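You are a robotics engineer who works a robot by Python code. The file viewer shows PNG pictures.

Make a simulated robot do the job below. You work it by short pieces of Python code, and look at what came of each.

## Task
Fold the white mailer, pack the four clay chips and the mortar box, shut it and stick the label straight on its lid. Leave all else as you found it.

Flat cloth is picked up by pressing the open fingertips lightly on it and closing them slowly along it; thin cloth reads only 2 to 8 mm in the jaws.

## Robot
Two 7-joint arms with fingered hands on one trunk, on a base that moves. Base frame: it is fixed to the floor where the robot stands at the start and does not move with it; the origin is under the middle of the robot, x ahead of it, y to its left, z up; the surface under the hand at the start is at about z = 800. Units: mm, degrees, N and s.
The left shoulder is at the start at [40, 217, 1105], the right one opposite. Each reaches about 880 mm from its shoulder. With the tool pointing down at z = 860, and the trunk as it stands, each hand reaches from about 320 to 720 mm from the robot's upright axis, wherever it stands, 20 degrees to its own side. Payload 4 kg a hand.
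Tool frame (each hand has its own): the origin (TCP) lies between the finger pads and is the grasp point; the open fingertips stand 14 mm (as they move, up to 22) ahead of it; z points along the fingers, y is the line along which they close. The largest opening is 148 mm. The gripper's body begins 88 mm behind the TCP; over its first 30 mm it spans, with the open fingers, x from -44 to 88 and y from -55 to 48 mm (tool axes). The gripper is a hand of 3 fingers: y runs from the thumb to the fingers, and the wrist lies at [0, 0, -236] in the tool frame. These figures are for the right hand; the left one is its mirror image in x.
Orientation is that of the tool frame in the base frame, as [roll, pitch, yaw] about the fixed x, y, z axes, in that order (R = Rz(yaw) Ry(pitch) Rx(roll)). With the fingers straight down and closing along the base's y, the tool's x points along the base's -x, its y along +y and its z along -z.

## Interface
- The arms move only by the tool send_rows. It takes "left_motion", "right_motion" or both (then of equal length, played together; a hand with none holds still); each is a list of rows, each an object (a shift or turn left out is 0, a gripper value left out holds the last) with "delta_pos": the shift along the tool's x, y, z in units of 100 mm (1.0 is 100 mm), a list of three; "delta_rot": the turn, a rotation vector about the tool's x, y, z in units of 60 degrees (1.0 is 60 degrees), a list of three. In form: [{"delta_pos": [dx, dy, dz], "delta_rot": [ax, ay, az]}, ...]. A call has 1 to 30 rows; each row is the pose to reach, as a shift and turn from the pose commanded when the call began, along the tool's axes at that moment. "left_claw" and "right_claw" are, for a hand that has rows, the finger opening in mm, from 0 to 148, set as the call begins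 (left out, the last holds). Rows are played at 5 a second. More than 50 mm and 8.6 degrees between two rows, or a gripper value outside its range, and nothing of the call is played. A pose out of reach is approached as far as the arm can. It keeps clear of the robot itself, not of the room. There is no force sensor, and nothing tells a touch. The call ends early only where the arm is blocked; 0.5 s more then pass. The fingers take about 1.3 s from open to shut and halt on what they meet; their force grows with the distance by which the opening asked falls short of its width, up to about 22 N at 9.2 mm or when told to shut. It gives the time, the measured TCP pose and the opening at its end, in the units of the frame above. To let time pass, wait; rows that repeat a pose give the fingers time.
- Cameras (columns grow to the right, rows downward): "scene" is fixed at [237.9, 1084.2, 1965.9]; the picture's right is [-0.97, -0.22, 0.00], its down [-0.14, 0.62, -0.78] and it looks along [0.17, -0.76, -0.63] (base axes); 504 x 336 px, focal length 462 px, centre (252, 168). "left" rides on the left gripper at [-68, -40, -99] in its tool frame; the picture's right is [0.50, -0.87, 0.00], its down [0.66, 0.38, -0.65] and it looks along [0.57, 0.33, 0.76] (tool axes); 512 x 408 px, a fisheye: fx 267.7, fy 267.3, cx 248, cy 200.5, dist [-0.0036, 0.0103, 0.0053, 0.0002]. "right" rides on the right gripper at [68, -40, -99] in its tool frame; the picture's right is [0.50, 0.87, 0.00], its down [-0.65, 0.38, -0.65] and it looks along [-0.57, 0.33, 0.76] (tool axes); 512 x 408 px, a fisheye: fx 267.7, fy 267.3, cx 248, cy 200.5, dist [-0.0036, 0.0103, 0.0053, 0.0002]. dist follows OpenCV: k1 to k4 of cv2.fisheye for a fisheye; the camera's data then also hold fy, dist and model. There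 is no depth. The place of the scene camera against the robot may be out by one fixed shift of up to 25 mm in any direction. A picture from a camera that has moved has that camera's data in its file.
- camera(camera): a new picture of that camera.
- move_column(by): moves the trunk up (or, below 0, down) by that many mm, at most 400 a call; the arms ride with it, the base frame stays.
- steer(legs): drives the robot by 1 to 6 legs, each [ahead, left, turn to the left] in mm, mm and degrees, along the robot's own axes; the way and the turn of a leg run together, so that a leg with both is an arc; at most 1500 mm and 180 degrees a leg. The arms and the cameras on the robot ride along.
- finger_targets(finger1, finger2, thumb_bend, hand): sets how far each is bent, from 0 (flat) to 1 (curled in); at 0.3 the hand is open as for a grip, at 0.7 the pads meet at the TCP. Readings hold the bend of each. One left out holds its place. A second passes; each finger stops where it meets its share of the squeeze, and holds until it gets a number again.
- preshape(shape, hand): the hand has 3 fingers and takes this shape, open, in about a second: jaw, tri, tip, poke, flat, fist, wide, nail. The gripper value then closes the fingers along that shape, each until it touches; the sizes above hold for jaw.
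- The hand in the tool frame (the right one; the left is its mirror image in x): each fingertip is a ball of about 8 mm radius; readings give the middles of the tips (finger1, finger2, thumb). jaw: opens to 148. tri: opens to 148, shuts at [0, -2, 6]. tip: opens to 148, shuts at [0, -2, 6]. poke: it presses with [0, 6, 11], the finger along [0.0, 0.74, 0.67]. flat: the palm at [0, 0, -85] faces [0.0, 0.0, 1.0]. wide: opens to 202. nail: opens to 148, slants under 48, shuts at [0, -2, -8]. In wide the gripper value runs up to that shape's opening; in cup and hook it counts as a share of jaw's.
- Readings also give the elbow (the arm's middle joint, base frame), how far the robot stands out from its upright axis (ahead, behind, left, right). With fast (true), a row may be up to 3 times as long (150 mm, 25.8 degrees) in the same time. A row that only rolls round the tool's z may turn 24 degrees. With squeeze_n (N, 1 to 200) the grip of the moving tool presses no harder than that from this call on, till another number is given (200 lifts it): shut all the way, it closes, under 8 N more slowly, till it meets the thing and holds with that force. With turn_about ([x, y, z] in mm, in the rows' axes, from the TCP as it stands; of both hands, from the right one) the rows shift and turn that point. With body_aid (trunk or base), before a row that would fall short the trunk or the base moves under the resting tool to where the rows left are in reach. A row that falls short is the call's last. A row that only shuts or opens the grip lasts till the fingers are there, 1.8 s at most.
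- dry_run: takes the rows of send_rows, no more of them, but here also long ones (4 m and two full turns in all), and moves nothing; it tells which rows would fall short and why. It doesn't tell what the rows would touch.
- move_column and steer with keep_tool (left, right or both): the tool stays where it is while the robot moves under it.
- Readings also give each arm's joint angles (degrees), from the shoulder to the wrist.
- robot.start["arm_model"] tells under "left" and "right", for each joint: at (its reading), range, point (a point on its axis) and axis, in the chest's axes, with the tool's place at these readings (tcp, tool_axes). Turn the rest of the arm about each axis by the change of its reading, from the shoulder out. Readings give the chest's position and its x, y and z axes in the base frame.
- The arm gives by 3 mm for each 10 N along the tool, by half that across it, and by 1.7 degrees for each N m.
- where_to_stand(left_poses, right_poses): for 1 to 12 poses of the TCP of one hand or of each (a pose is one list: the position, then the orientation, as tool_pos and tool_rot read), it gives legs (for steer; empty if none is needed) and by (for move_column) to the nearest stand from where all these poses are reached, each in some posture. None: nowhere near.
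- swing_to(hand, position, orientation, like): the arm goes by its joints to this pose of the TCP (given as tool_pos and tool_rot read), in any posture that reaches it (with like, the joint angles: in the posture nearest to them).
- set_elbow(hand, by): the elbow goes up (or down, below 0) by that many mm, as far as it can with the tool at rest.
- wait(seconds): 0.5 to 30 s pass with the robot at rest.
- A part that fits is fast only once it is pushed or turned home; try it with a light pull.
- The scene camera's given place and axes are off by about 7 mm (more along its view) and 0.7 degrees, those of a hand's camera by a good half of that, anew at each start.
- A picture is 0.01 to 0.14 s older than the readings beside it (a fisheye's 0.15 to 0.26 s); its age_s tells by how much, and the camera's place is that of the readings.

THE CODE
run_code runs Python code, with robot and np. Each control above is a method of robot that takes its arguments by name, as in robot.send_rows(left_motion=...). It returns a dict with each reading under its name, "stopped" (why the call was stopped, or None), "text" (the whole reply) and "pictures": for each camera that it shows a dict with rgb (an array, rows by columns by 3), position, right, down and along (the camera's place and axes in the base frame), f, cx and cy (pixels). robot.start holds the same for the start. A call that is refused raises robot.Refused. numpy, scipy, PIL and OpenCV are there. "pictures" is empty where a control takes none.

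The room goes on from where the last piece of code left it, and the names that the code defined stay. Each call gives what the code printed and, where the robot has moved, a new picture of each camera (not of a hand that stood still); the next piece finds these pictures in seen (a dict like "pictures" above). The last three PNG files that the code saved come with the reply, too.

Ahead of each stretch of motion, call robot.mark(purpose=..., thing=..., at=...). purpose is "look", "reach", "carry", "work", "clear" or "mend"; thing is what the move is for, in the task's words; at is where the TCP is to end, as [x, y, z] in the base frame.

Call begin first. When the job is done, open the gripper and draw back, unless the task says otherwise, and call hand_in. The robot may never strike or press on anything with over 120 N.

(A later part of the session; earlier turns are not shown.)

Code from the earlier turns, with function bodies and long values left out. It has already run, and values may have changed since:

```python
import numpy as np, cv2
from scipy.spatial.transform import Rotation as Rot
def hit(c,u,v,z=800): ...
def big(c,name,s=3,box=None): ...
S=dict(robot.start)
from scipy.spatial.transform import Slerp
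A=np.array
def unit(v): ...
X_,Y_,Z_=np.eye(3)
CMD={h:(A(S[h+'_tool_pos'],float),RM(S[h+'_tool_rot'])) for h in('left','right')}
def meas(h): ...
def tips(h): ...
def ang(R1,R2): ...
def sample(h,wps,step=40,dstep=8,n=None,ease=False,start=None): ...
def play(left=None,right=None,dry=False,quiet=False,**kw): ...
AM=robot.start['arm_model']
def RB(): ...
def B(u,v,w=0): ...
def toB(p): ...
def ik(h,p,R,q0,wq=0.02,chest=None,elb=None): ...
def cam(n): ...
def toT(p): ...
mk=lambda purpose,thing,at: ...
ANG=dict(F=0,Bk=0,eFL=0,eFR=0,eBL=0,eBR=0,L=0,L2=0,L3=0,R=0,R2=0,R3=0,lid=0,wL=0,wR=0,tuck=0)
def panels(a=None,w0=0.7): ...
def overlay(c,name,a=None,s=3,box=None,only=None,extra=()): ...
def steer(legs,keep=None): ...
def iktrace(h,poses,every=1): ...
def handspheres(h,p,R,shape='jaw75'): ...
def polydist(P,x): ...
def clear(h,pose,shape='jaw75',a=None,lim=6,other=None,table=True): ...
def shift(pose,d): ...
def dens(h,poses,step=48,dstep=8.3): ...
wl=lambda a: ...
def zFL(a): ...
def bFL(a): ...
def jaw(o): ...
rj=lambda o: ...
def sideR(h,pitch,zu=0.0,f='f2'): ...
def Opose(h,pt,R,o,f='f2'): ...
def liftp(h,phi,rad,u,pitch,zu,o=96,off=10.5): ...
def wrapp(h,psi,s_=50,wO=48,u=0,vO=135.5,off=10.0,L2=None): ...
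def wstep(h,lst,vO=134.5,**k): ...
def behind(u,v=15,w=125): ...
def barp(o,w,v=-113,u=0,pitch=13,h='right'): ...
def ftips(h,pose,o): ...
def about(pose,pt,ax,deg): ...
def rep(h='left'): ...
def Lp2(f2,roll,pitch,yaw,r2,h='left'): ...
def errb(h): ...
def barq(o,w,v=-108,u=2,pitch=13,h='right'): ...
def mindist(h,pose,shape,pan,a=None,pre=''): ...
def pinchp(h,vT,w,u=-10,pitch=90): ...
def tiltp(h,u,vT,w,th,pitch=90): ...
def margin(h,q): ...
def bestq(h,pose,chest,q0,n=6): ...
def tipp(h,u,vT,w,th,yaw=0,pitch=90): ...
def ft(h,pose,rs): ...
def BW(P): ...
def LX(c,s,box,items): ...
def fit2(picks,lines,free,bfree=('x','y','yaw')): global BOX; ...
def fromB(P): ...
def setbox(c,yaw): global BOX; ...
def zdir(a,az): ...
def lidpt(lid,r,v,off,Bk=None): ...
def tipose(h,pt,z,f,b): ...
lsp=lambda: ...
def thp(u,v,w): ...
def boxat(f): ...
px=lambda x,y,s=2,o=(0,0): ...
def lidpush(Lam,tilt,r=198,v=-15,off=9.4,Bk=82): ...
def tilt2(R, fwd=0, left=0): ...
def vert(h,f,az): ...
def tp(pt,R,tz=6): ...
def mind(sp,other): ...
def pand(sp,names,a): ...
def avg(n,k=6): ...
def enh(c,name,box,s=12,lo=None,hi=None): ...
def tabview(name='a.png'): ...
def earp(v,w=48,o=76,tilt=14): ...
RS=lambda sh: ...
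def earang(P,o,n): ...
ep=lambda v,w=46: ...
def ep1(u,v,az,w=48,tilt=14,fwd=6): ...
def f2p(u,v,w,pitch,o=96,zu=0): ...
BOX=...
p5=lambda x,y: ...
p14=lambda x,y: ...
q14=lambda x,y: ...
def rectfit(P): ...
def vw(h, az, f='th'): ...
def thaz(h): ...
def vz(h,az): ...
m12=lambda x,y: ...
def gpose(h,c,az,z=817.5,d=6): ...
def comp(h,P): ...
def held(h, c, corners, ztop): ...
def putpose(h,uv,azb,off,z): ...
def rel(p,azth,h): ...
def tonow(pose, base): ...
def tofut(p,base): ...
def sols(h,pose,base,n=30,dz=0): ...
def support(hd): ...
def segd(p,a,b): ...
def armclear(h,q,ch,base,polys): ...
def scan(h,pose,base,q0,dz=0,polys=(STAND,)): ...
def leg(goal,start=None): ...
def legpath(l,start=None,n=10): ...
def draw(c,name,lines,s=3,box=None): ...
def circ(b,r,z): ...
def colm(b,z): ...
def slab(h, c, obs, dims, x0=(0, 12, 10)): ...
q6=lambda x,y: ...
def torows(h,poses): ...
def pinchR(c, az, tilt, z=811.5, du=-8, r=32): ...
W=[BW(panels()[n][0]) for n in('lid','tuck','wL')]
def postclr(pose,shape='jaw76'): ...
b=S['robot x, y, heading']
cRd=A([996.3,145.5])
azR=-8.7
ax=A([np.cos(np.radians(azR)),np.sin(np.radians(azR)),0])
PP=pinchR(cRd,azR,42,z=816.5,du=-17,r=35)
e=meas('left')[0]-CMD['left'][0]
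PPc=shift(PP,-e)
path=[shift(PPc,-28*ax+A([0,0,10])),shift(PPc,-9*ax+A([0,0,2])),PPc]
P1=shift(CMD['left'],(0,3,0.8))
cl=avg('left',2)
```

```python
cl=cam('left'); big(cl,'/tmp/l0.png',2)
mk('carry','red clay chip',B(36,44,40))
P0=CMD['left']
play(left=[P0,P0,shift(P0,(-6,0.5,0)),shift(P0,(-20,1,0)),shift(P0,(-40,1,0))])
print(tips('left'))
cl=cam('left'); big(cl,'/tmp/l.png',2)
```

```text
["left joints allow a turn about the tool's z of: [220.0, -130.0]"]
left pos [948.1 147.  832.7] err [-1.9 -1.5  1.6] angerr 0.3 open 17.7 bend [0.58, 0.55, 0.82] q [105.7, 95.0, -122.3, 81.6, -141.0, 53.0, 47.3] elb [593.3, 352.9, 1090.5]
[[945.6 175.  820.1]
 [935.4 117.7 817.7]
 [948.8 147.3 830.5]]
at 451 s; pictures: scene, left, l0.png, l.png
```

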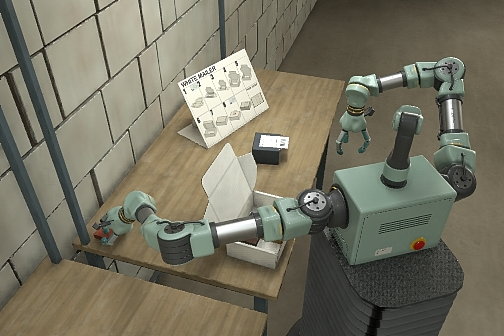

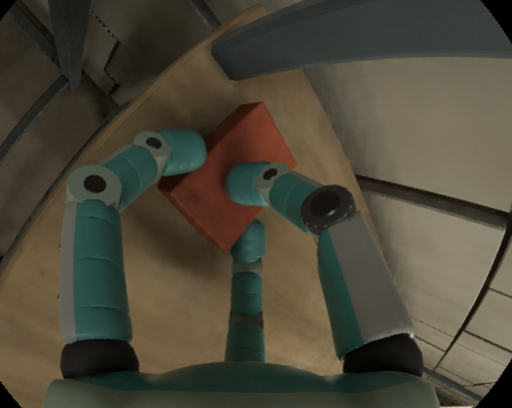

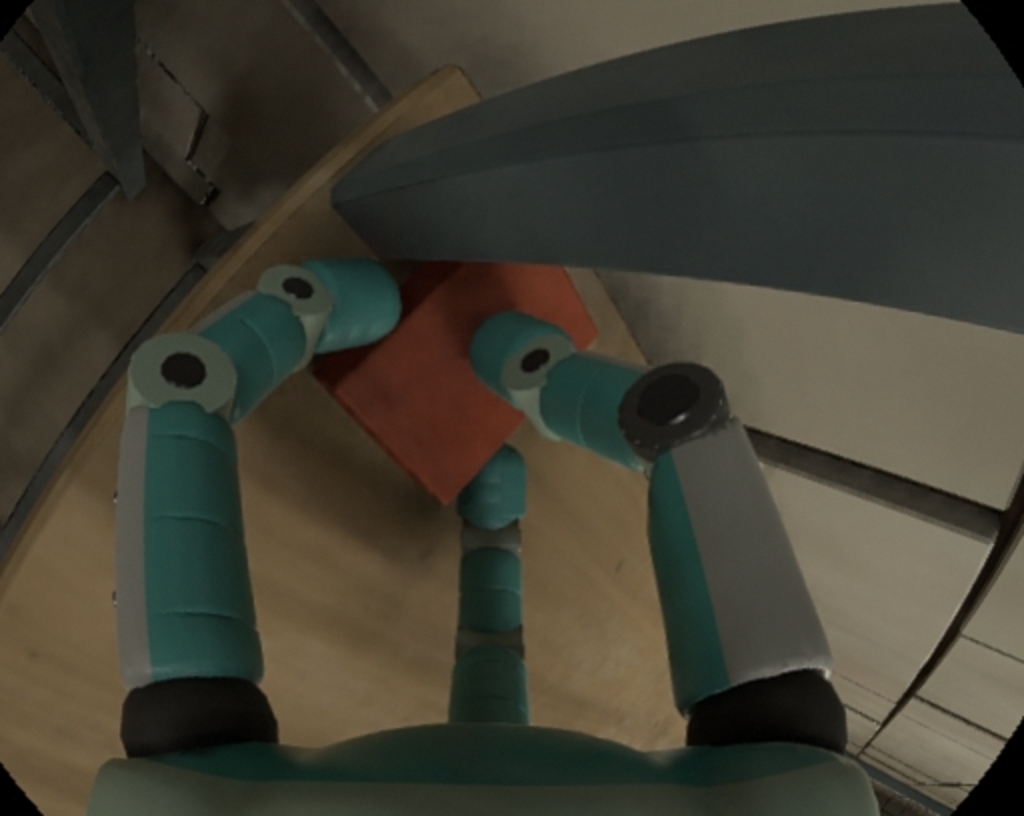

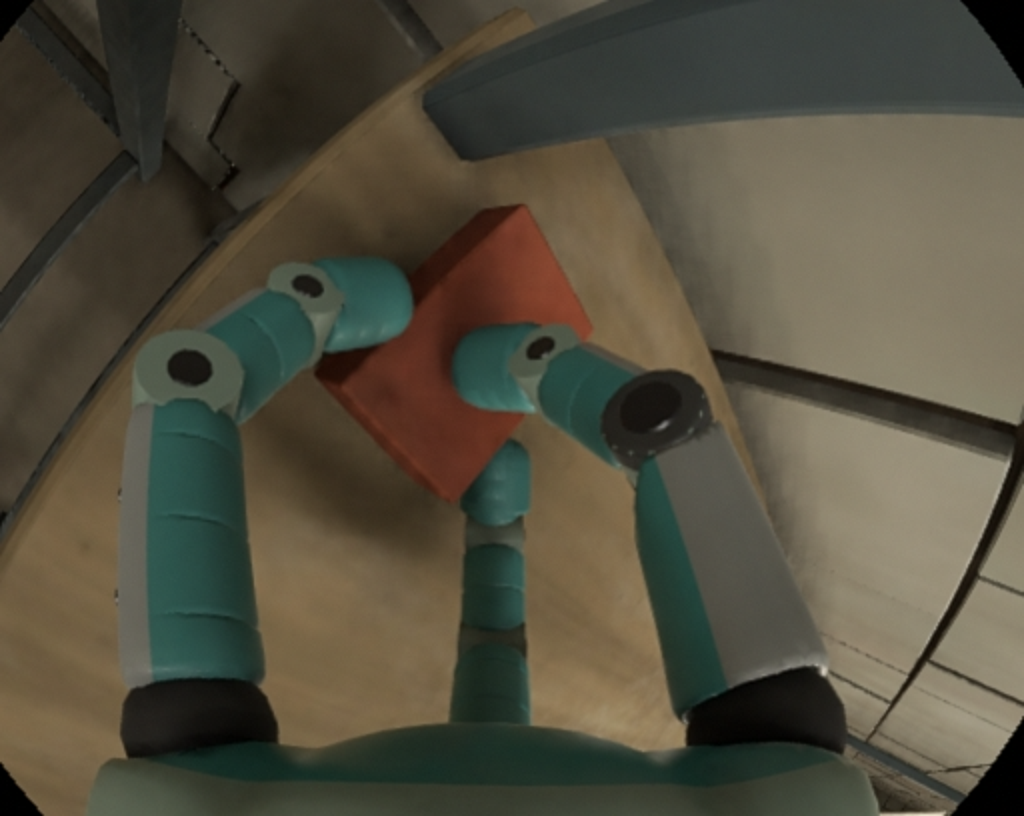

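```python
P0=CMD['left']
play(left=[shift(P0,(-15,0,0)),shift(P0,(-45,-1,0)),shift(P0,(-72,-2,0)),shift(P0,(-82,-2,0))])
cl=cam('left'); big(cl,'/tmp/l0.png',2); print(tips('left'))
cRd=A([996.3-121.5,143.])
G=gpose('left',cRd,-8.7,z=819,d=6); Hv=shift(G,(0,0,24))
P0=CMD['left']
path=[shift(P0,(0,0,0.5)),shift(P0,(0,0,3))]+sample('left',[Hv],n=6,start=shift(P0,(0,0,8)))
q=A(S['left_joint angles'],float)
for P in path+[G]:
    q,e,pts=ik('left',*P,q,0.05); print(P[0],'e%.1f'%e,q,'elb',pts[3],'clr %.0f'%armclear('left',q,None,b,W),postclr(P,'jaw90'))
play(left=path+[G],dry=True);
```

```text
["left joints allow a turn about the tool's z of: [240.0, -130.0]"]
left pos [867.3 141.6 830.7] err [-0.7 -4.9 -0.4] angerr 0.3 open 17.8 bend [0.58, 0.55, 0.82] q [102.8, 103.0, -117.9, 103.6, -156.6, 66.4, 55.7] elb [564.2, 394.6, 1077.4]
[[864.8 169.6 818.1]
 [854.6 112.3 815.7]
 [868.  141.9 828.5]]
[868.  146.5 831.6] e0.0 [ 102.7  102.7 -117.7  102.8 -155.7   66.3   54.7] elb [ 567.3  398.6 1077.9] clr 49 post 91 thtip wall 129 thtip table 2 f1tip
[868.  146.5 834.1] e0.0 [ 102.7  102.8 -117.2  102.9 -155.6   66.8   54.1] elb [ 567.   399.2 1078. ] clr 49 post 91 thtip wall 129 thtip table 4 f1tip
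[870.1 145.8 839.8] e0.0 [ 103.4  100.8 -113.5   97.8 -144.8   71.3   42.6] elb [ 574.6  388.6 1082.2] clr 69 post 87 thtip wall 123 thtip table 12 f1tip
[872.2 145.  840.4] e0.0 [ 103.9   98.  -111.7   91.1 -136.1   75.8   32.8] elb [ 584.4  373.4 1087.2] clr 85 post 83 thtip wall 118 thtip table 15 f1tip
[874.4 144.3 841.1] e0.0 [ 104.4   94.4 -110.9   83.2 -128.8   80.9   23.4] elb [ 595.3  354.2 1093.1] clr 97 post 79 thtip wall 114 thtip table 18 f1tip
[876.5 143.6 841.7] e0.0 [ 104.3   90.1 -110.9   73.9 -122.4   86.4   14. ] elb [ 606.7  330.3 1099.9] clr 103 post 75 th1 wall 108 th1 table 22 f1tip
[878.6 142.8 842.4] e0.0 [ 103.4   84.9 -111.7   62.5 -116.4   92.2    4. ] elb [ 618.1  299.9 1106.8] clr 96 post 67 cam wall 99 th1 table 25 f1tip
[880.7 142.1 843. ] e0.1 [ 100.6   78.2 -112.8   47.8 -110.5   98.8   -8. ] elb [ 628.7  258.9 1111. ] clr 77 post 51 cam wall 91 th1 table 29 f1tip
[880.7 142.1 819. ] e0.0 [  95.7   77.6 -112.4   46.9 -105.9   94.1   -6.7] elb [ 629.6  254.8 1103. ] clr 69 post 51 cam wall 91 th1 table 5 f1tip
every row is in reach
left fingertips at the last pose, as now bent (base frame): [[869.0, 170.0, 815.0], [858.0, 113.0, 815.0], [877.0, 141.0, 818.0]]
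at 452 s; pictures: scene, left, l0.png
```

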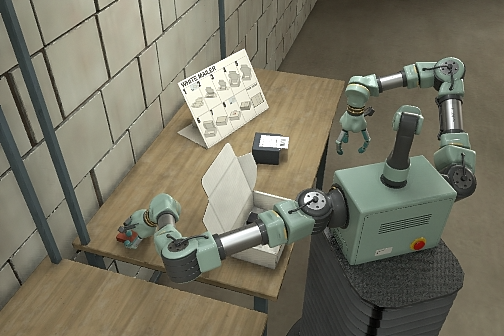

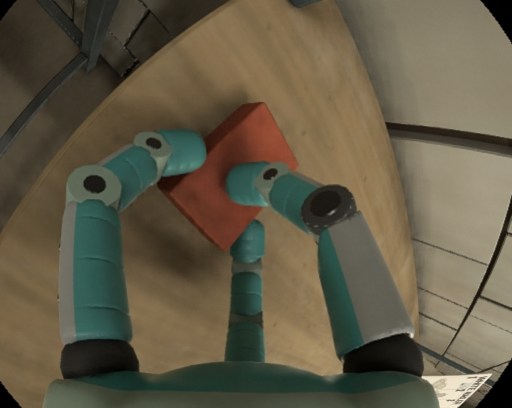

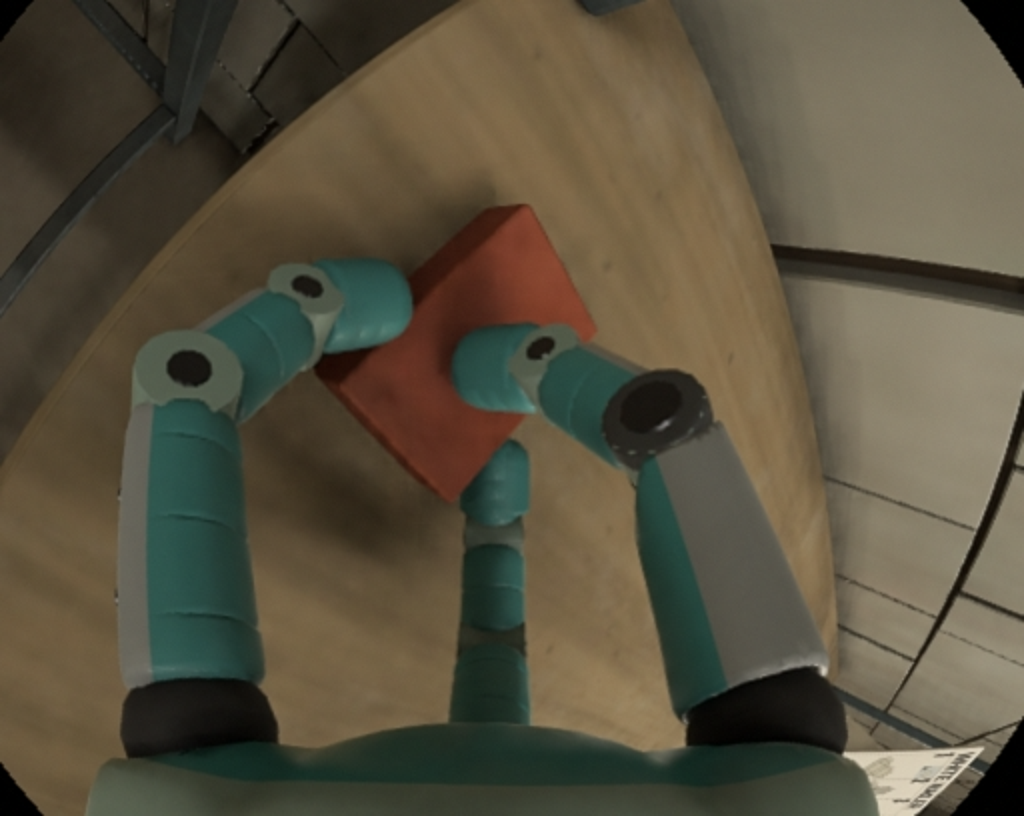

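```python
mk('reach','red clay chip',G[0])
play(left=[P0]+path,left_claw=88)
cl=avg('left',3); big(cl,'/tmp/l.png',2)
```

```text
["left joints allow a turn about the tool's z of: [160.0, -180.0]"]
left pos [879.2 140.1 843.4] err [-1.5 -2.   0.4] angerr 0.3 open 88.7 bend [0.46, 0.46, 0.46] q [98.8, 79.6, -108.6, 49.7, -113.2, 100.4, -7.6] elb [625.2, 265.6, 1109.7]
at 456 s; pictures: scene, left, l.png
```

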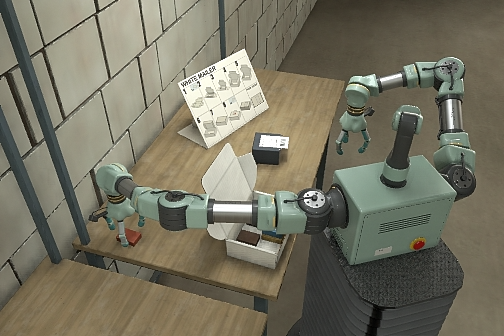

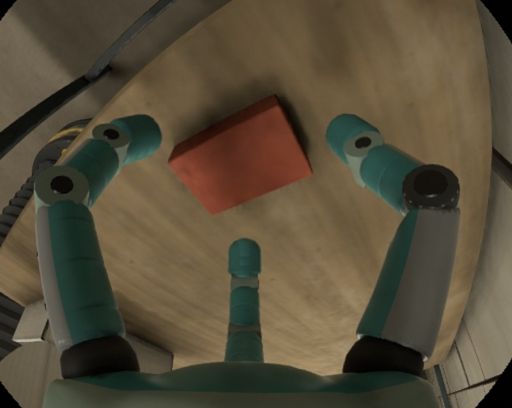

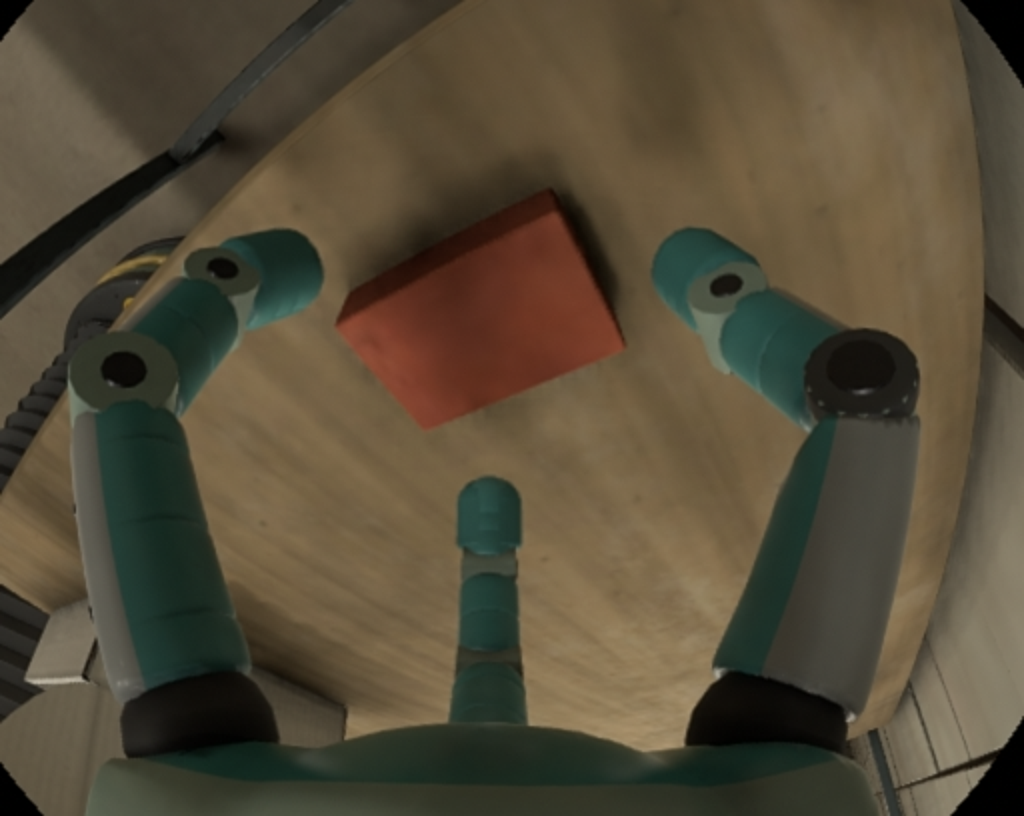

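```python
top=[(336,326),(557,208),(625,349),(426,430)]
for z in(818,820,822):
    P=A([hit(cl,*px(*q),z) for q in top]); c=rectfit(P)
    if z==820: cRd=c; e1=(P[1]-P[0]+P[2]-P[3]); azR=np.degrees(np.arctan2(e1[1],e1[0]))
print(cRd,azR,A([hit(cl,*px(*q),800) for q in[(348,293),(551,188)]]))
G=gpose('left',cRd,azR,z=818.6,d=6); Gc=shift(G,-(meas('left')[0]-CMD['left'][0]))
play(left=[(shift(Gc,(0,0,12))[0],G[1]),shift(Gc,(0,0,3)),Gc]); print(G[0],tips('left'))
```

```text
c [877.5 141. ] L 68.3 W 47.0 az 170.5 (short 170.0)
c [878.4 142. ] L 67.2 W 46.3 az 170.5 (short 170.0)
c [879.3 143. ] L 66.1 W 45.5 az 170.5 (short 170.0)
[878.4 142. ] -9.450075475028557 [[847.5 170.1 800. ]
 [915.2 158.1 800. ]]
["left joints allow a turn about the tool's z of: [160.0, -180.0]"]
left pos [882.8 141.6 819.1] err [-3.1 -1.4  0.9] angerr 0.4 open 88.7 bend [0.46, 0.46, 0.46] q [93.1, 77.8, -108.0, 45.8, -107.8, 95.6, -9.1] elb [626.2, 250.9, 1099.5]
[884.4 141.  818.6] [[864.7 190.9 813.1]
 [849.3 100.1 812.2]
 [934.8 132.9 813. ]]
at 457 s; pictures: scene, left
```

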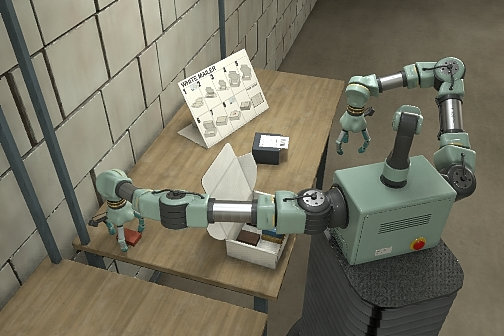

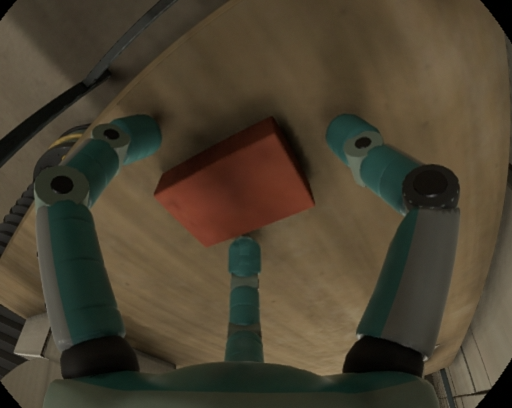

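```python
P1=shift(CMD['left'],(0.5,-0.5,-1.5))
play(left=[P1]*6,left_claw=0,squeeze_n=12)
print(tips('left'),S['left_fingertips'])
t=tips('left')
if np.linalg.norm(t[0]-t[1])<66:
    mk('carry','red clay chip',B(24,44,42))
    play(left=[shift(P1,(0,0,5)),shift(P1,(-2,0,14)),shift(P1,(-8,2,34))]); print(S['left_fingertips'])
cl=avg('left',2); big(cl,'/tmp/l.png',2)
```

```text
["left joints allow a turn about the tool's z of: [160.0, -180.0]"]
left pos [883.7 139.8 818.3] err [-2.7 -2.7  1.6] angerr 0.4 open 52.5 bend [0.57, 0.53, 0.57] q [92.7, 77.6, -107.9, 45.8, -107.5, 95.3, -8.9] elb [628.1, 249.9, 1104.1]
[[872.1 170.2 812.5]
 [858.3 109.2 812.7]
 [917.5 133.9 812.3]] [[-28.1, 16.4, 5.9], [34.4, 20.0, 5.7], [0.2, -34.3, 5.8]]
["left joints allow a turn about the tool's z of: [160.0, -180.0]"]
left pos [876.8 144.1 852.1] err [-1.6 -0.4  1.4] angerr 0.3 open 48.2 bend [0.59, 0.54, 0.58] q [100.2, 80.7, -107.9, 51.4, -115.7, 102.4, -8.9] elb [622.9, 270.7, 1109.2]
[[-26.0, 13.5, 4.5], [32.2, 17.5, 4.8], [0.5, -27.2, 4.6]]
at 460 s; pictures: scene, left, l.png
```

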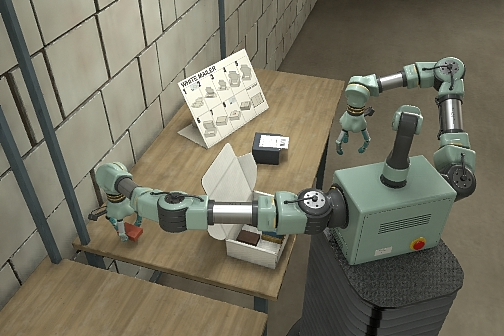

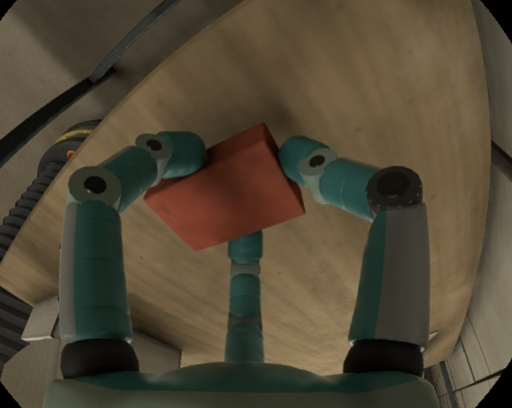

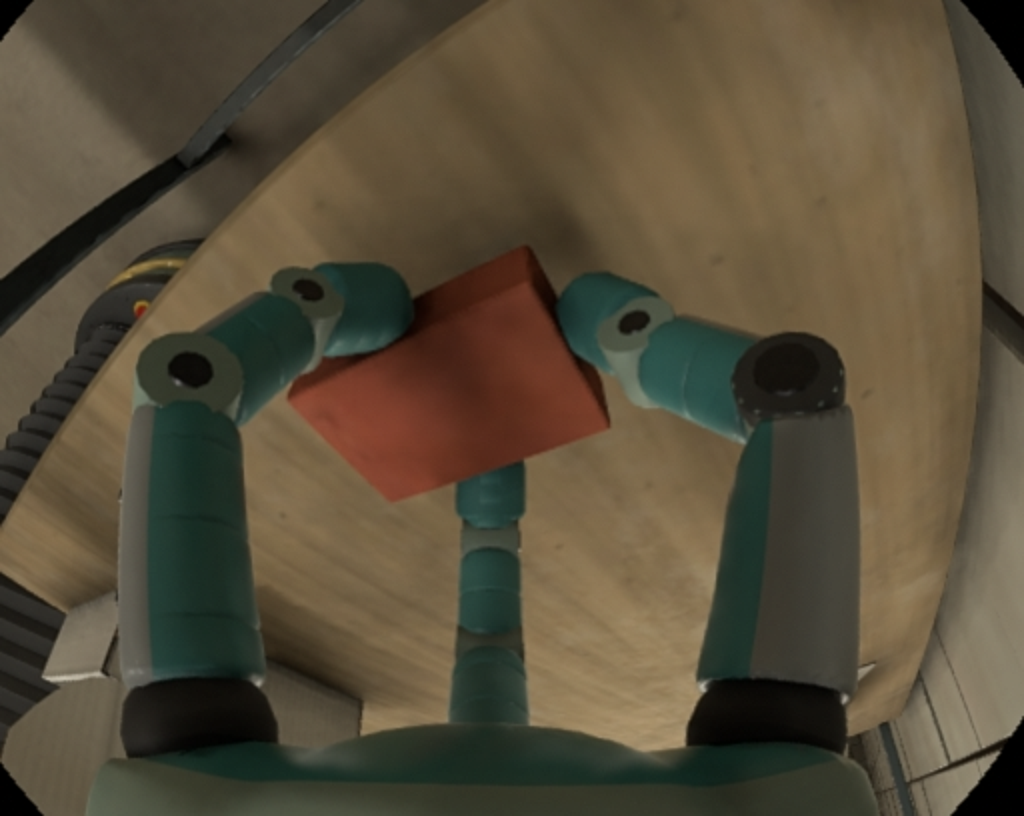

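```python
baseF=(*B(-495,0,0)[:2],BOX['yaw']); print(baseF)
Hk=(A([600,290,975.]),vz('left',-55))
path=dens('left',[(A([800,190,925.]),vz('left',-22)),(A([690,255,965.]),vz('left',-40)),Hk],step=45)
q=A(S['left_joint angles'],float); b=S['robot x, y, heading']
for P in path:
    q,e,pts=ik('left',*P,q,0.05); print(P[0],'e%.1f'%e,q,'elb',pts[3],'clr %.0f'%armclear('left',q,None,b,W),clear('left',P,'jaw48',lim=45,table=False))
l=leg(baseF); print(l)
for bb in legpath(l):
    q,e,pts=ik('left',*tonow(Hk,bb),q,0.05); hr=tofut(meas('right')[0],bb)
    print(np.round(bb),'gap %.0f'%(-269.5-toT(A([bb[0],bb[1],0]))[0]-support(bb[2])),'e%.1f'%e,q,'clr %.0f'%armclear('left',q,None,bb,W),hr,'%.0f'%min(polydist(BW(panels()[n][0]),hr) for n in('wR','lid')))
play(left=path,dry=True);
```

```text
(np.float64(-61.6896698064819), np.float64(89.13821118212093), np.float64(-7.953419510159101))
[852.3 159.7 875.5] e0.0 [ 105.5   86.6 -105.5   62.6 -124.9  110.   -10.8] elb [ 615.6  308.4 1109.3] clr 102 
[826.1 174.8 900.2] e0.0 [ 108.3   92.1 -100.6   72.4 -134.   119.9  -16. ] elb [ 602.9  339.7 1103.3] clr 119 
[800. 190. 925.] e0.0 [ 107.9   96.4  -93.7   80.5 -141.7  130.2  -23.1] elb [ 590.4  364.  1098.1] clr 133 
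[763.3 211.7 938.3] e0.0 [ 104.6  102.4  -86.9   90.7 -145.1  137.1  -29.7] elb [ 570.   396.3 1092.5] clr 145 
[726.7 233.3 951.7] e0.0 [ 100.5  108.   -80.3   99.5 -145.7  142.   -35.9] elb [ 547.1  425.5 1092.8] clr 150 
[690. 255. 965.] e0.0 [  96.7  113.7  -74.5  107.1 -144.3  145.2  -41.8] elb [ 521.4  452.5 1097.3] clr 156 
[660.  266.7 968.3] e0.0 [  96.   117.9  -72.6  113.3 -142.3  146.3  -45.1] elb [ 501.1  470.2 1097.2] clr 158 
[630.  278.3 971.7] e0.0 [  95.3  122.   -70.6  119.1 -140.1  147.1  -48.7] elb [ 479.4  486.5 1097.5] clr 164 
[600. 290. 975.] e0.0 [  94.8  126.3  -68.4  124.3 -137.6  147.7  -52.6] elb [ 456.1  501.5 1098.1] clr 175 
[-84.0, -95.5, 54.2]
[ 57. 118. -62.] gap 42 e0.0 [  94.8  126.3  -68.4  124.3 -137.6  147.7  -52.6] clr 175 [ 182.9 -316.6  975.6] 345
[ 45. 120. -57.] gap 47 e0.0 [  95.4  116.1  -70.3  121.5 -138.   146.7  -50. ] clr 175 [ 210.9 -300.4  975.6] 313
[ 32. 121. -51.] gap 54 e0.0 [  95.7  106.2  -72.2  117.7 -138.1  144.9  -48. ] clr 175 [ 237.2 -281.7  975.6] 282
[ 20. 121. -46.] gap 63 e0.0 [  95.2   96.6  -73.5  113.1 -137.8  142.6  -47. ] clr 175 [ 261.7 -260.5  975.6] 251
[  7. 120. -41.] gap 73 e0.0 [  94.5   87.1  -74.2  107.5 -138.2  140.9  -47.4] clr 175 [ 284.  -237.1  975.6] 222
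[ -6. 118. -35.] gap 84 e0.0 [  94.3   77.8  -75.1  101.2 -139.   139.6  -49.1] clr 175 [ 304.1 -211.7  975.6] 196
[-18. 114. -30.] gap 97 e0.0 [  94.5   68.6  -76.2   94.1 -139.7  138.2  -51.6] clr 175 [ 321.6 -184.6  975.6] 174
[-30. 110. -24.] gap 111 e0.0 [  94.9   59.4  -77.4   86.1 -140.1  136.5  -54.7] clr 175 [ 336.5 -155.9  975.6] 158
[-41. 104. -19.] gap 127 e0.0 [  95.4   50.   -78.6   77.1 -140.3  134.6  -58.7] clr 175 [ 348.6 -125.9  975.6] 151
[-52.  97. -13.] gap 143 e0.0 [  96.    40.4  -79.8   66.7 -140.1  132.4  -63.5] clr 175 [357.9 -94.9 975.6] 153
[-62.  89.  -8.] gap 160 e0.0 [  96.7   29.9  -81.    54.  -139.8  130.1  -69.6] clr 175 [364.1 -63.2 975.6] 163
every row is in reach
left fingertips at the last pose, as now bent (base frame): [[610.0, 315.0, 971.0], [561.0, 285.0, 971.0], [613.0, 267.0, 971.0]]
at 460 s; pictures: scene
```

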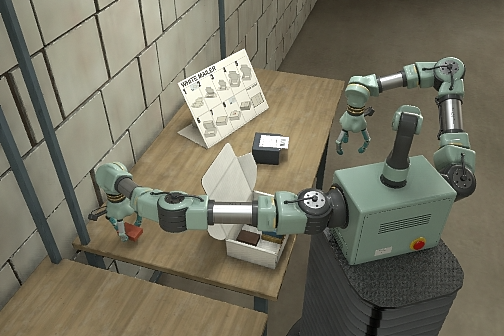

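```python
play(left=path)
print(S['left_fingertips'])
steer([l],keep='left')
print(S['text'][:300] if S['stopped'] else '')
for h in CMD: CMD[h]=meas(h)
cl=avg('left',2); cr=avg('right',2); cs=avg('scene',2); overlay(cs,'/tmp/s.png',s=6,box=(195,120,345,285)); overlay(cl,'/tmp/l.png',s=2); overlay(cr,'/tmp/r.png',s=2)
```

```text
["left joints allow a turn about the tool's z of: [140.0, -230.0]"]
left pos [598.  287.1 974.3] err [-2.  -2.9 -0.7] angerr 0.2 open 47.7 bend [0.58, 0.54, 0.59] q [88.9, 128.2, -67.0, 124.7, -128.3, 137.1, -45.6] elb [445.2, 504.6, 1122.8]
[[-26.2, 16.0, 6.0], [31.3, 20.7, 6.2], [-0.2, -25.9, 4.7]]
base [-61.7  87.5 -10.3] None
left pos [607.8 263.  974.4] err [  7.8 -27.   -0.6] angerr 1.9 open 47.4 bend [0.58, 0.54, 0.59] q [94.3, 30.8, -74.2, 57.1, -147.8, 136.0, -71.9] elb [369.9, 396.0, 1136.7]
right pos [359.6 -79.2 976.6] err [2.2 2.  1. ] angerr 0.1 open 66.6 bend [0.52, 0.52, 0.52] q [124.2, 24.0, -115.7, 108.4, -87.6, 85.3, 55.6] elb [204.5, -304.0, 1288.6]
at 471 s; pictures: scene, right, left, s.png, l.png, r.png
```

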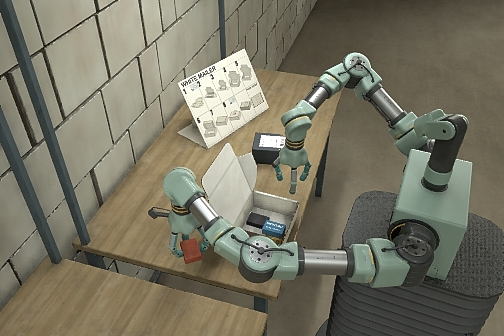

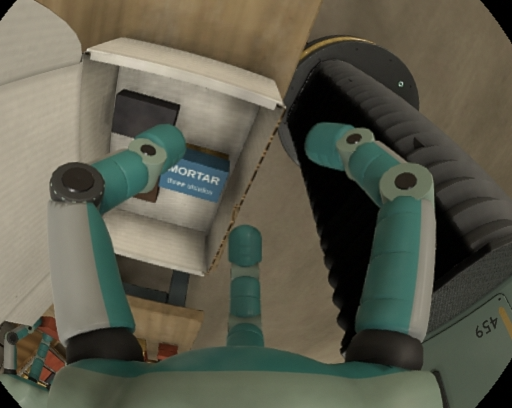

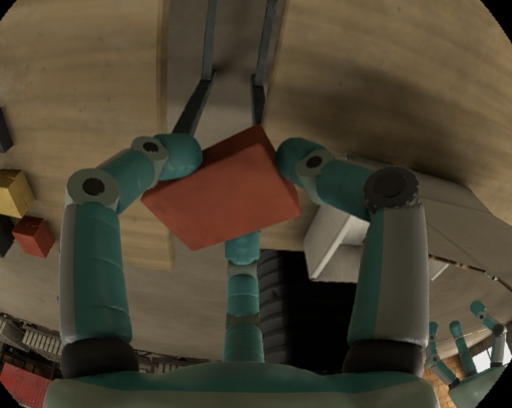

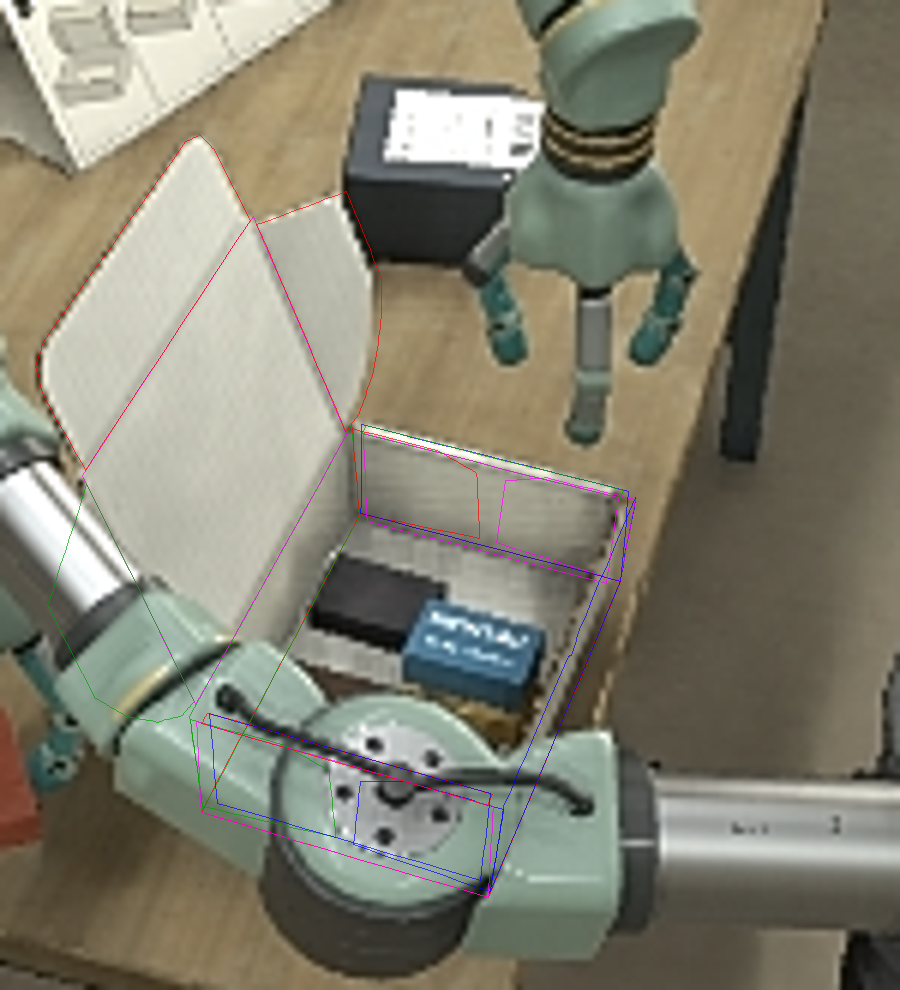

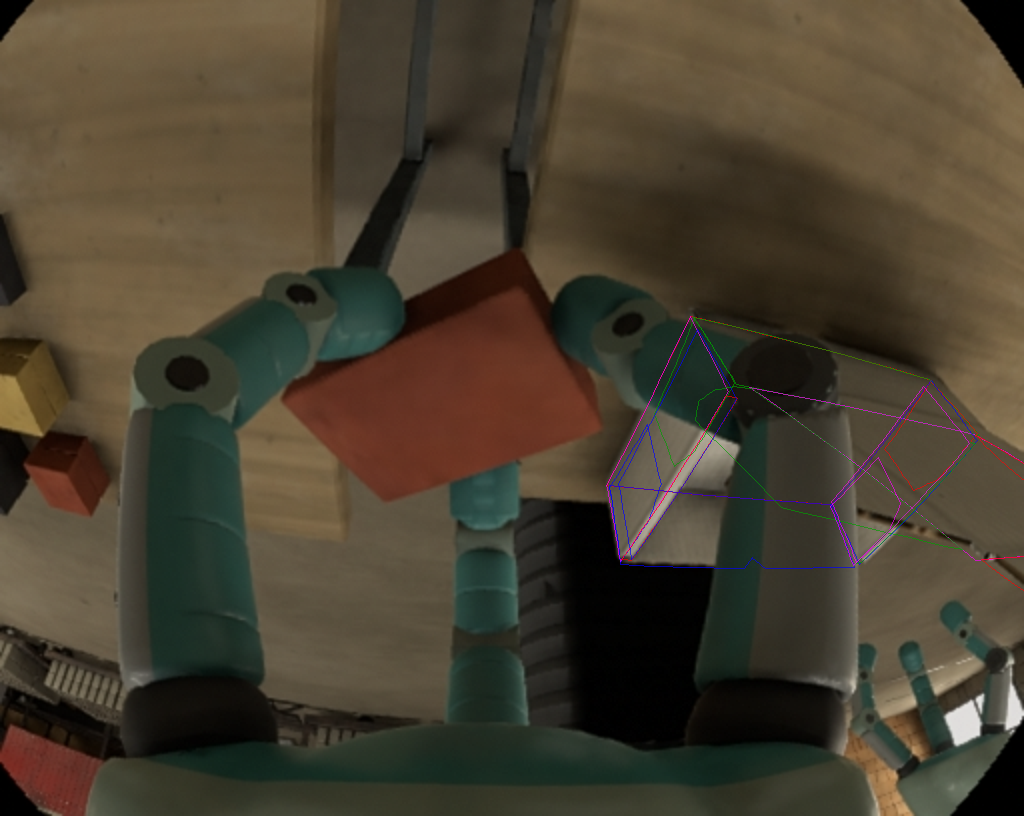

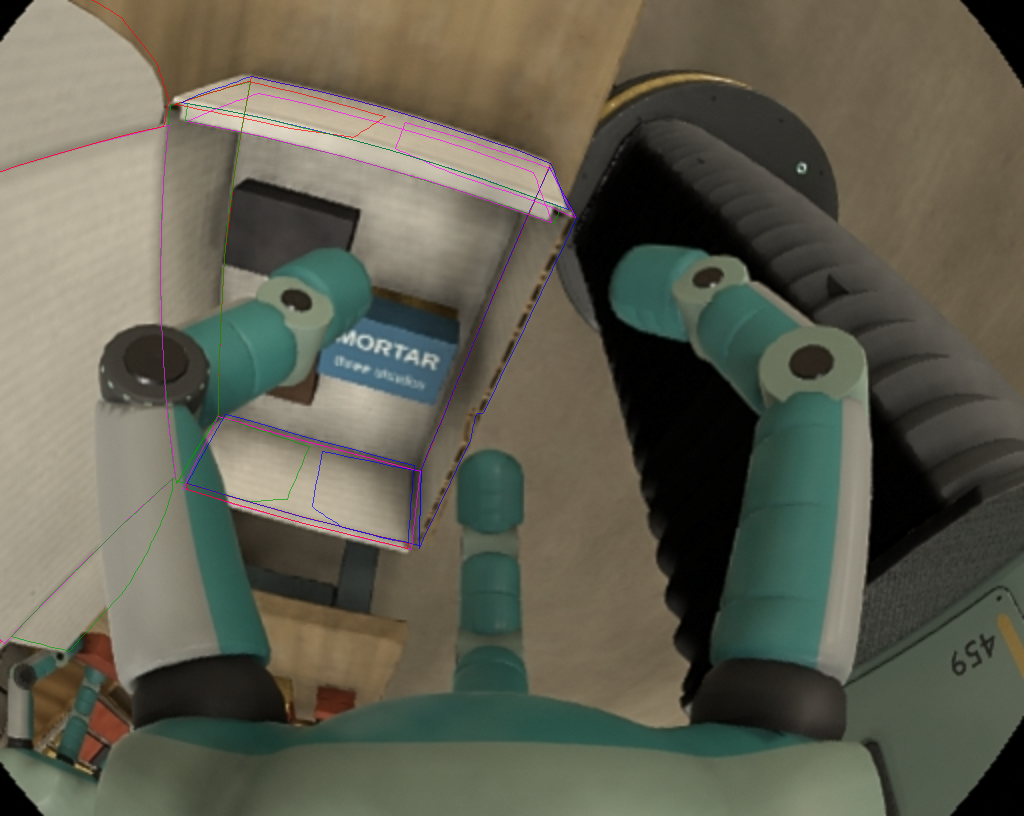

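```python
oR,RR_=slab('left',cl,[((-1,1,-1),(283,402)),((1,1,-1),(386,502)),((1,-1,-1),(602,427)),((-1,-1,1),(520,248)),((-1,-1,-1),(519,285))],(46.5,68.5,20))
HG=A([87.06,73.0])
def lidP(th,r,n=0,v=0):   # r along the lid from its hinge, n toward its inner side
    t=np.radians(th); return A([HG[0]-r*np.cos(t)-n*np.sin(t),v,HG[1]+r*np.sin(t)-n*np.cos(t)])
def flapP(th,ps,l,o=0,v=0):  # l along the tuck flap, o toward its outer side
    a=np.radians(th-ps); return lidP(th,157.5,0,v)+A([-l*np.cos(a)+o*np.sin(a),0,l*np.sin(a)+o*np.cos(a)])
def angs(th,ps=None,wl=None,wr=None):
    d=dict(lid=180-ANG['Bk']-th)
    for k,x in(('tuck',ps),('wL',wl),('wR',wr)):
        if x is not None: d[k]=x
    return d
def frame(z,y):
    z=unit(A(z,float)); y=unit(A(y,float)-z*(z@A(y,float))); return RB()@np.c_[np.cross(y,z),y,z]
def spinch(th,ps,opt,l=50,v=-90):
    a=np.radians(th-ps); o=A([np.sin(a),0,np.cos(a)]); R=frame(Y_,-o*opt)
    return (B(*flapP(th,ps,l,0,v))-R@A([0,-2,6]),R)
for opt in(1,-1):
    print('opt',opt); sols('right',spinch(111,-4,opt),S['robot x, y, heading'],12)
    print(' end'); sols('right',spinch(105,100,opt),S['robot x, y, heading'],12)
print(A(AM['right']['range']).T,S['right_joint angles'])
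```

```text
centre [ 3.4 14.1 10.9] rotvec [0.7 0.6 1.6] res 0.9
opt 1
   [  91.1   19.5 -112.    28.   -11.9  103.5  -16.5] m 26 elbow [ 270.3 -284.7 1099.8]
   [ 86.7  20.4 -90.5  28.  -31.4 102.1 -10.4] m 26 elbow [ 268.3 -287.5 1083.4]
   [  74.5    6.3   10.1   28.1  130.8 -128.6  -96.2] m 26 elbow [ 282.8 -235.5 1035.8]
   [  74.9   12.1  -17.5   28.  -107.5  116.7   -2.5] m 26 elbow [ 275.7 -257.3 1038.2]
   [ 93.1  -2.  122.3  28.   82.1 150.7 -50.2] m 13 elbow [ 297.5 -205.3 1107.7]
   [ 77.3  16.4 -41.   28.  -81.  109.   -1.9] m 26 elbow [ 271.  -272.9 1048.3]
 end
   [  53.5   -1.4   22.1   71.4  142.2 -147.2 -171.9] m 0 elbow [ 244.4 -185.4  909.4]
   [ 53.3  23.  -20.9  71.4 149.8 -97.6 152.1] m 14 elbow [ 200.7 -309.7  923.3]
   [ 62.3  34.3 -49.1  71.4 -58.6  80.4 -93. ] m 57 elbow [ 188.8 -362.9  975.7]
   [  95.9   37.5 -117.8   71.4 -135.   -75.7   92.5] m 29 elbow [ 204.1 -380.  1121.8]
   [ 56.9  29.1 -34.4  71.4 -74.1  88.1 -88.8] m 52 elbow [ 193.2 -339.2  946.3]
opt -1
   [  86.7    9.  -108.1    2.  -118.8 -123.9   64.2] m 0 elbow [ 292.5 -220.7 1073.8]
   [  89.5   17.6 -108.    22.8 -129.  -106.9   51.6] m 21 elbow [ 275.5 -272.8 1091.8]
   [  86.8    9.  -112.5    2.   -20.9  124.   157.7] m 0 elbow [ 292.2 -221.4 1072. ]
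   [ 91.   -0.6 117.3  22.8  91.8 146.3 136.2] m 18 elbow [ 295.1 -215.4 1096.6]
   [  91.1   16.9 -118.3   22.9   -7.9  108.   160.9] m 11 elbow [ 276.5 -270.9 1097. ]
 end
   [  96.3   37.6 -117.8   71.4 -135.   -75.6  -87.1] m 29 elbow [ 203.8 -380.1 1124. ]
   [ 72.4  38.9 -70.3  71.4 -37.9  73.9  78.2] m 62 elbow [ 188.5 -383.3 1022.8]
   [ 85.6  40.1 -96.1  71.4 -15.   72.2  64. ] m 51 elbow [ 193.9 -389.5 1078.1]
   [  51.5    8.7    4.4   71.5  140.8 -122.6   -8.6] m 23 elbow [ 225.2 -238.1  903.4]
[[ -66.  -23. -147.    2. -164. -164. -172.]
 [ 170.  147.  147.  144.  164.  164.  172.]] [124.2, 24.0, -115.7, 108.4, -87.6, 85.3, 55.6]
at 471 s; pictures: none, as the robot has not moved
```

```python
PR=putpose('left',(37,44),178.4,oR[:2],842.8); print(toB(PR[0]))
a0=np.degrees(np.arctan2(*(-CMD['left'][1][:,1])[1::-1])); a1=BOX['yaw']+178.4-360; print(a0,a1)
def polyway(way,n):
    way=A(way,float); cum=np.r_[0,np.cumsum(np.linalg.norm(np.diff(way,axis=0),axis=1))]
    return [A([np.interp(t*cum[-1],cum,way[:,i]) for i in range(3)]) for t in np.arange(1,n+1)/n]
n=16
Lp=[(p,vz('left',a0+(a1-a0)*(i+1)/n)) for i,p in enumerate(polyway([CMD['left'][0],B(90,262,172),B(35,225,168),B(12,150,162),B(14,70,150),PR[0]+A([-5,3,88])],n))]
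Lp+=[shift(PR,(-1,0,58)),shift(PR,(0,0,24))]
PPre=spinch(111,-4,1,v=-138); PFar=spinch(111,-4,1,v=-215)
Rp=sample('right',[(B(-10,-250,215),Slerp([0,1],Rot.from_matrix([CMD['right'][1],PFar[1]]))(0.45).as_matrix()),(B(95,-255,255),Slerp([0,1],Rot.from_matrix([CMD['right'][1],PFar[1]]))(0.85).as_matrix()),PFar,PPre],n=18)
print(ang(CMD['right'][1],PFar[1]))
pa,pb=CMD['left'],CMD['right']
for i,(a_,b_) in enumerate(zip(Lp,Rp)):
    print(i,toB(a_[0]),toB(b_[0]),'%.0f %.1f %.0f %.1f'%(np.linalg.norm(a_[0]-pa[0]),ang(a_[1],pa[1]),np.linalg.norm(b_[0]-pb[0]),ang(b_[1],pb[1])),'|',clear('left',a_,'jaw48',lim=20,other=handspheres('right',*b_,'jaw44'),table=False),'|',clear('right',b_,'jaw44',lim=20,table=False)); pa,pb=a_,b_
print(clear('left',PR,'jaw64',lim=10,table=False))
iktrace('left',Lp,6); iktrace('right',Rp,4)
play(left=Lp,right=Rp,dry=True);
```

```text
[22.8 41.  42.8]
-56.89982546698618 -189.5534195101591
90.9183769470721
0 [124.5 263.8 173.5] [ -47.9 -129.2  182.2] 20 8.3 22 6.0 |  | 
1 [104.9 262.8 172.7] [ -41.4 -150.   187.9] 20 8.3 22 6.0 |  | 
2 [ 86.2 259.4 171.7] [ -34.9 -170.7  193.5] 19 8.3 22 6.0 |  | 
3 [ 70.  248.5 170.5] [ -28.4 -191.5  199.1] 20 8.3 22 6.0 |  | 
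4 [ 53.8 237.6 169.4] [ -21.9 -212.3  204.8] 20 8.3 22 6.0 |  | 
5 [ 37.5 226.7 168.2] [ -15.3 -233.   210.4] 20 8.3 22 6.0 |  | 
6 [ 30.2 209.3 166.7] [  -6.8 -250.2  216.2] 19 8.3 20 6.0 |  | 
7 [ 24.5 190.6 165.2] [  10.5 -251.   222.8] 20 8.3 19 6.0 |  | 
8 [ 18.7 171.9 163.8] [  27.8 -251.8  229.4] 20 8.3 19 6.0 |  | 
9 [ 13.  153.3 162.3] [  45.1 -252.6  236. ] 20 8.3 19 6.0 |  | 
10 [ 12.4 134.  159.6] [  62.5 -253.5  242.6] 19 8.3 19 6.0 |  | 
11 [ 12.9 114.7 156.7] [  79.8 -254.3  249.2] 20 8.3 19 6.0 |  | 
12 [ 13.4  95.3 153.8] [  98.2 -253.4  255.5] 20 8.3 20 5.9 |  | 
13 [ 13.9  76.  150.9] [ 124.8 -240.1  259.9] 20 8.3 30 5.3 |  | 
14 [ 15.4  59.1 142.2] [ 151.3 -226.8  264.3] 19 8.3 30 5.3 |  | 
15 [ 17.4  43.2 130.8] [ 162.8 -204.   266.2] 20 8.3 26 2.3 |  | 
16 [ 21.8  40.8 100.8] [ 162.8 -174.   266.2] 30 0.0 30 0.0 |  | 
17 [22.8 41.  66.8] [ 162.8 -144.   266.2] 34 0.0 30 0.0 |  | 

0 e0.0 [  93.7   32.9  -74.9   62.9 -146.2  135.8  -76.2] elb [ 364.4  413.  1132. ] wr [124.5 263.8 409.2]
6 e0.0 [  93.    39.9  -76.2   94.1 -136.   133.8  -99.1] elb [ 348.6  453.9 1126.1] wr [ 30.2 209.3 402.5]
12 e0.0 [  94.5   26.9  -80.8   94.9 -129.4  125.9 -129.9] elb [ 374.4  375.1 1134.5] wr [ 13.4  95.3 389.5]
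17 e0.0 [  87.    19.4  -85.5   89.9 -130.8  114.6 -146.8] elb [ 382.3  326.9 1086.9] wr [ 22.8  40.9 302.5]
0 e0.0 [ 122.8   30.6 -115.3  106.7  -85.7   84.1   49.8] elb [ 188.9 -337.4 1271.1] wr [ -45.4 -153.8  416.5]
4 e0.0 [ 116.4   50.3 -110.6   96.1  -73.    85.6   24.9] elb [ 121.8 -427.4 1208.3] wr [ -11.  -328.9  409.2]
8 e0.0 [ 105.1   52.1 -104.3   72.5  -56.5   95.4    0.8] elb [ 128.2 -435.9 1161.6] wr [  39.9 -441.   369.3]
12 e0.1 [ 92.7  39.1 -97.7  37.7 -45.9 116.7 -18.8] elb [ 199.5 -385.1 1114.4] wr [ 104.1 -483.   307.7]
16 e7.1 [ 86.8  19.8 -92.3  10.8 -40.9 123.6 -21.7] elb [ 269.8 -284.4 1083. ] wr [ 150.9 -408.2  266.9]
17 e2.1 [ 86.7  17.1 -91.8  10.8 -40.2 121.5 -20.4] elb [ 276.8 -268.7 1082.7] wr [ 159.3 -379.3  266.4]
right hand would fall short: row 15, 16, 17 (row 15: the arm is stretched; short by 27.0 mm and 5.0 degrees; another posture of the arm reaches the last pose; with body_aid the robot looks for a place from which the rows are in reach)
left fingertips at the last pose, as now bent (base frame): [[467.0, 31.0, 862.0], [480.0, 88.0, 861.0], [430.0, 64.0, 862.0]]
right fingertips at the last pose, as now bent (base frame): [[537.0, -132.0, 1041.0], [567.0, -136.0, 1107.0], [607.0, -142.0, 1048.0]]
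at 471 s; pictures: scene
```

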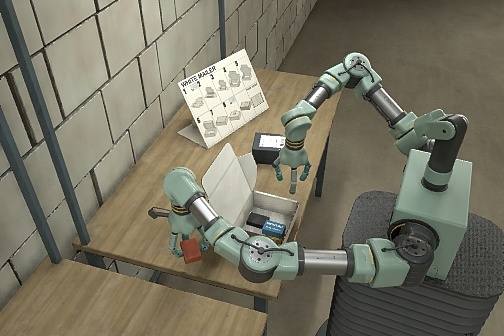

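```python
PPre=spinch(111,-4,1,v=-134); PPre=about(shift(PPre,(0,0,6)),PPre[0],Z_,-9)
sl=Slerp([0,1],Rot.from_matrix([CMD['right'][1],PPre[1]]))
Rp=sample('right',[(B(-10,-190,235),sl(0.42).as_matrix()),(B(80,-185,280),sl(0.8).as_matrix()),(B(135,-165,282),sl(0.95).as_matrix()),PPre],n=18)
pb=CMD['right']
for i,(a_,b_) in enumerate(zip(Lp,Rp)):
    s_=clear('left',a_,'jaw48',lim=20,other=handspheres('right',*b_,'jaw44'),table=False)+'|'+clear('right',b_,'jaw44',lim=20,table=False)
    if len(s_)>1: print(i,toB(b_[0]),s_)
iktrace('right',Rp,4)
r=play(left=Lp,right=Rp,dry=True)
if 'every row is in reach' in r['text']:
    mk('carry','red clay chip',PR[0])
    play(left=Lp,right=Rp,right_claw=44)
    cl=avg('left',2); cr=avg('right',2); cs=avg('scene',2); overlay(cs,'/tmp/s.png',s=6,box=(195,120,345,285)); overlay(cl,'/tmp/l.png',s=2); overlay(cr,'/tmp/r.png',s=2)
```

```text
17 [ 162.8 -140.   272.2] |f1tip/tuck:18
0 e0.0 [ 123.1   28.9 -114.9  106.7  -85.9   84.1   51.7] elb [ 193.4 -328.5 1275.2] wr [ -47.9 -141.2  419.2]
4 e0.0 [ 118.3   45.  -109.   101.   -75.8   81.    38.6] elb [ 142.3 -406.1 1227.9] wr [ -24.  -267.6  428.2]
8 e0.0 [ 109.5   51.8 -101.5   89.4  -61.4   79.6   25.2] elb [ 124.1 -433.9 1182. ] wr [   6.3 -360.3  407.8]
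12 e0.0 [ 97.9  49.7 -92.4  75.  -45.3  78.4  15. ] elb [ 145.9 -427.8 1138.8] wr [  48.4 -402.4  364.1]
16 e0.0 [ 85.9  38.1 -83.   54.8 -31.9  80.1   4.6] elb [ 203.7 -380.4 1085.9] wr [ 109.4 -389.9  291.4]
17 e0.0 [ 83.8  33.4 -81.6  48.7 -30.4  81.1   2.2] elb [ 222.4 -358.  1074.3] wr [ 125.9 -372.7  272.2]
every row is in reach
left fingertips at the last pose, as now bent (base frame): [[467.0, 31.0, 862.0], [480.0, 88.0, 861.0], [430.0, 64.0, 862.0]]
right fingertips at the last pose, as now bent (base frame): [[539.0, -123.0, 1048.0], [568.0, -132.0, 1113.0], [608.0, -144.0, 1054.0]]
["left joints allow a turn about the tool's z of: [30.0, -340.0]", "right joints allow a turn about the tool's z of: [200.0, -190.0]"]
left pos [456.   60.1 866.4] err [-0.8  2.  -0.4] angerr 0.2 open 47.4 bend [0.58, 0.54, 0.59] q [90.8, 20.7, -90.2, 92.3, -124.9, 109.5, -143.1] elb [377.9, 331.6, 1103.8]
right pos [ 567.5 -136.3 1069.8] err [-2.9  4.2 -2.4] angerr 0.1 open 43.4 bend [0.58, 0.58, 0.58] q [83.7, 35.5, -80.6, 54.6, -29.7, 76.5, 5.0] elb [212.8, -373.6, 1069.5]
at 476 s; pictures: scene, right, left, s.png, l.png, r.png
```

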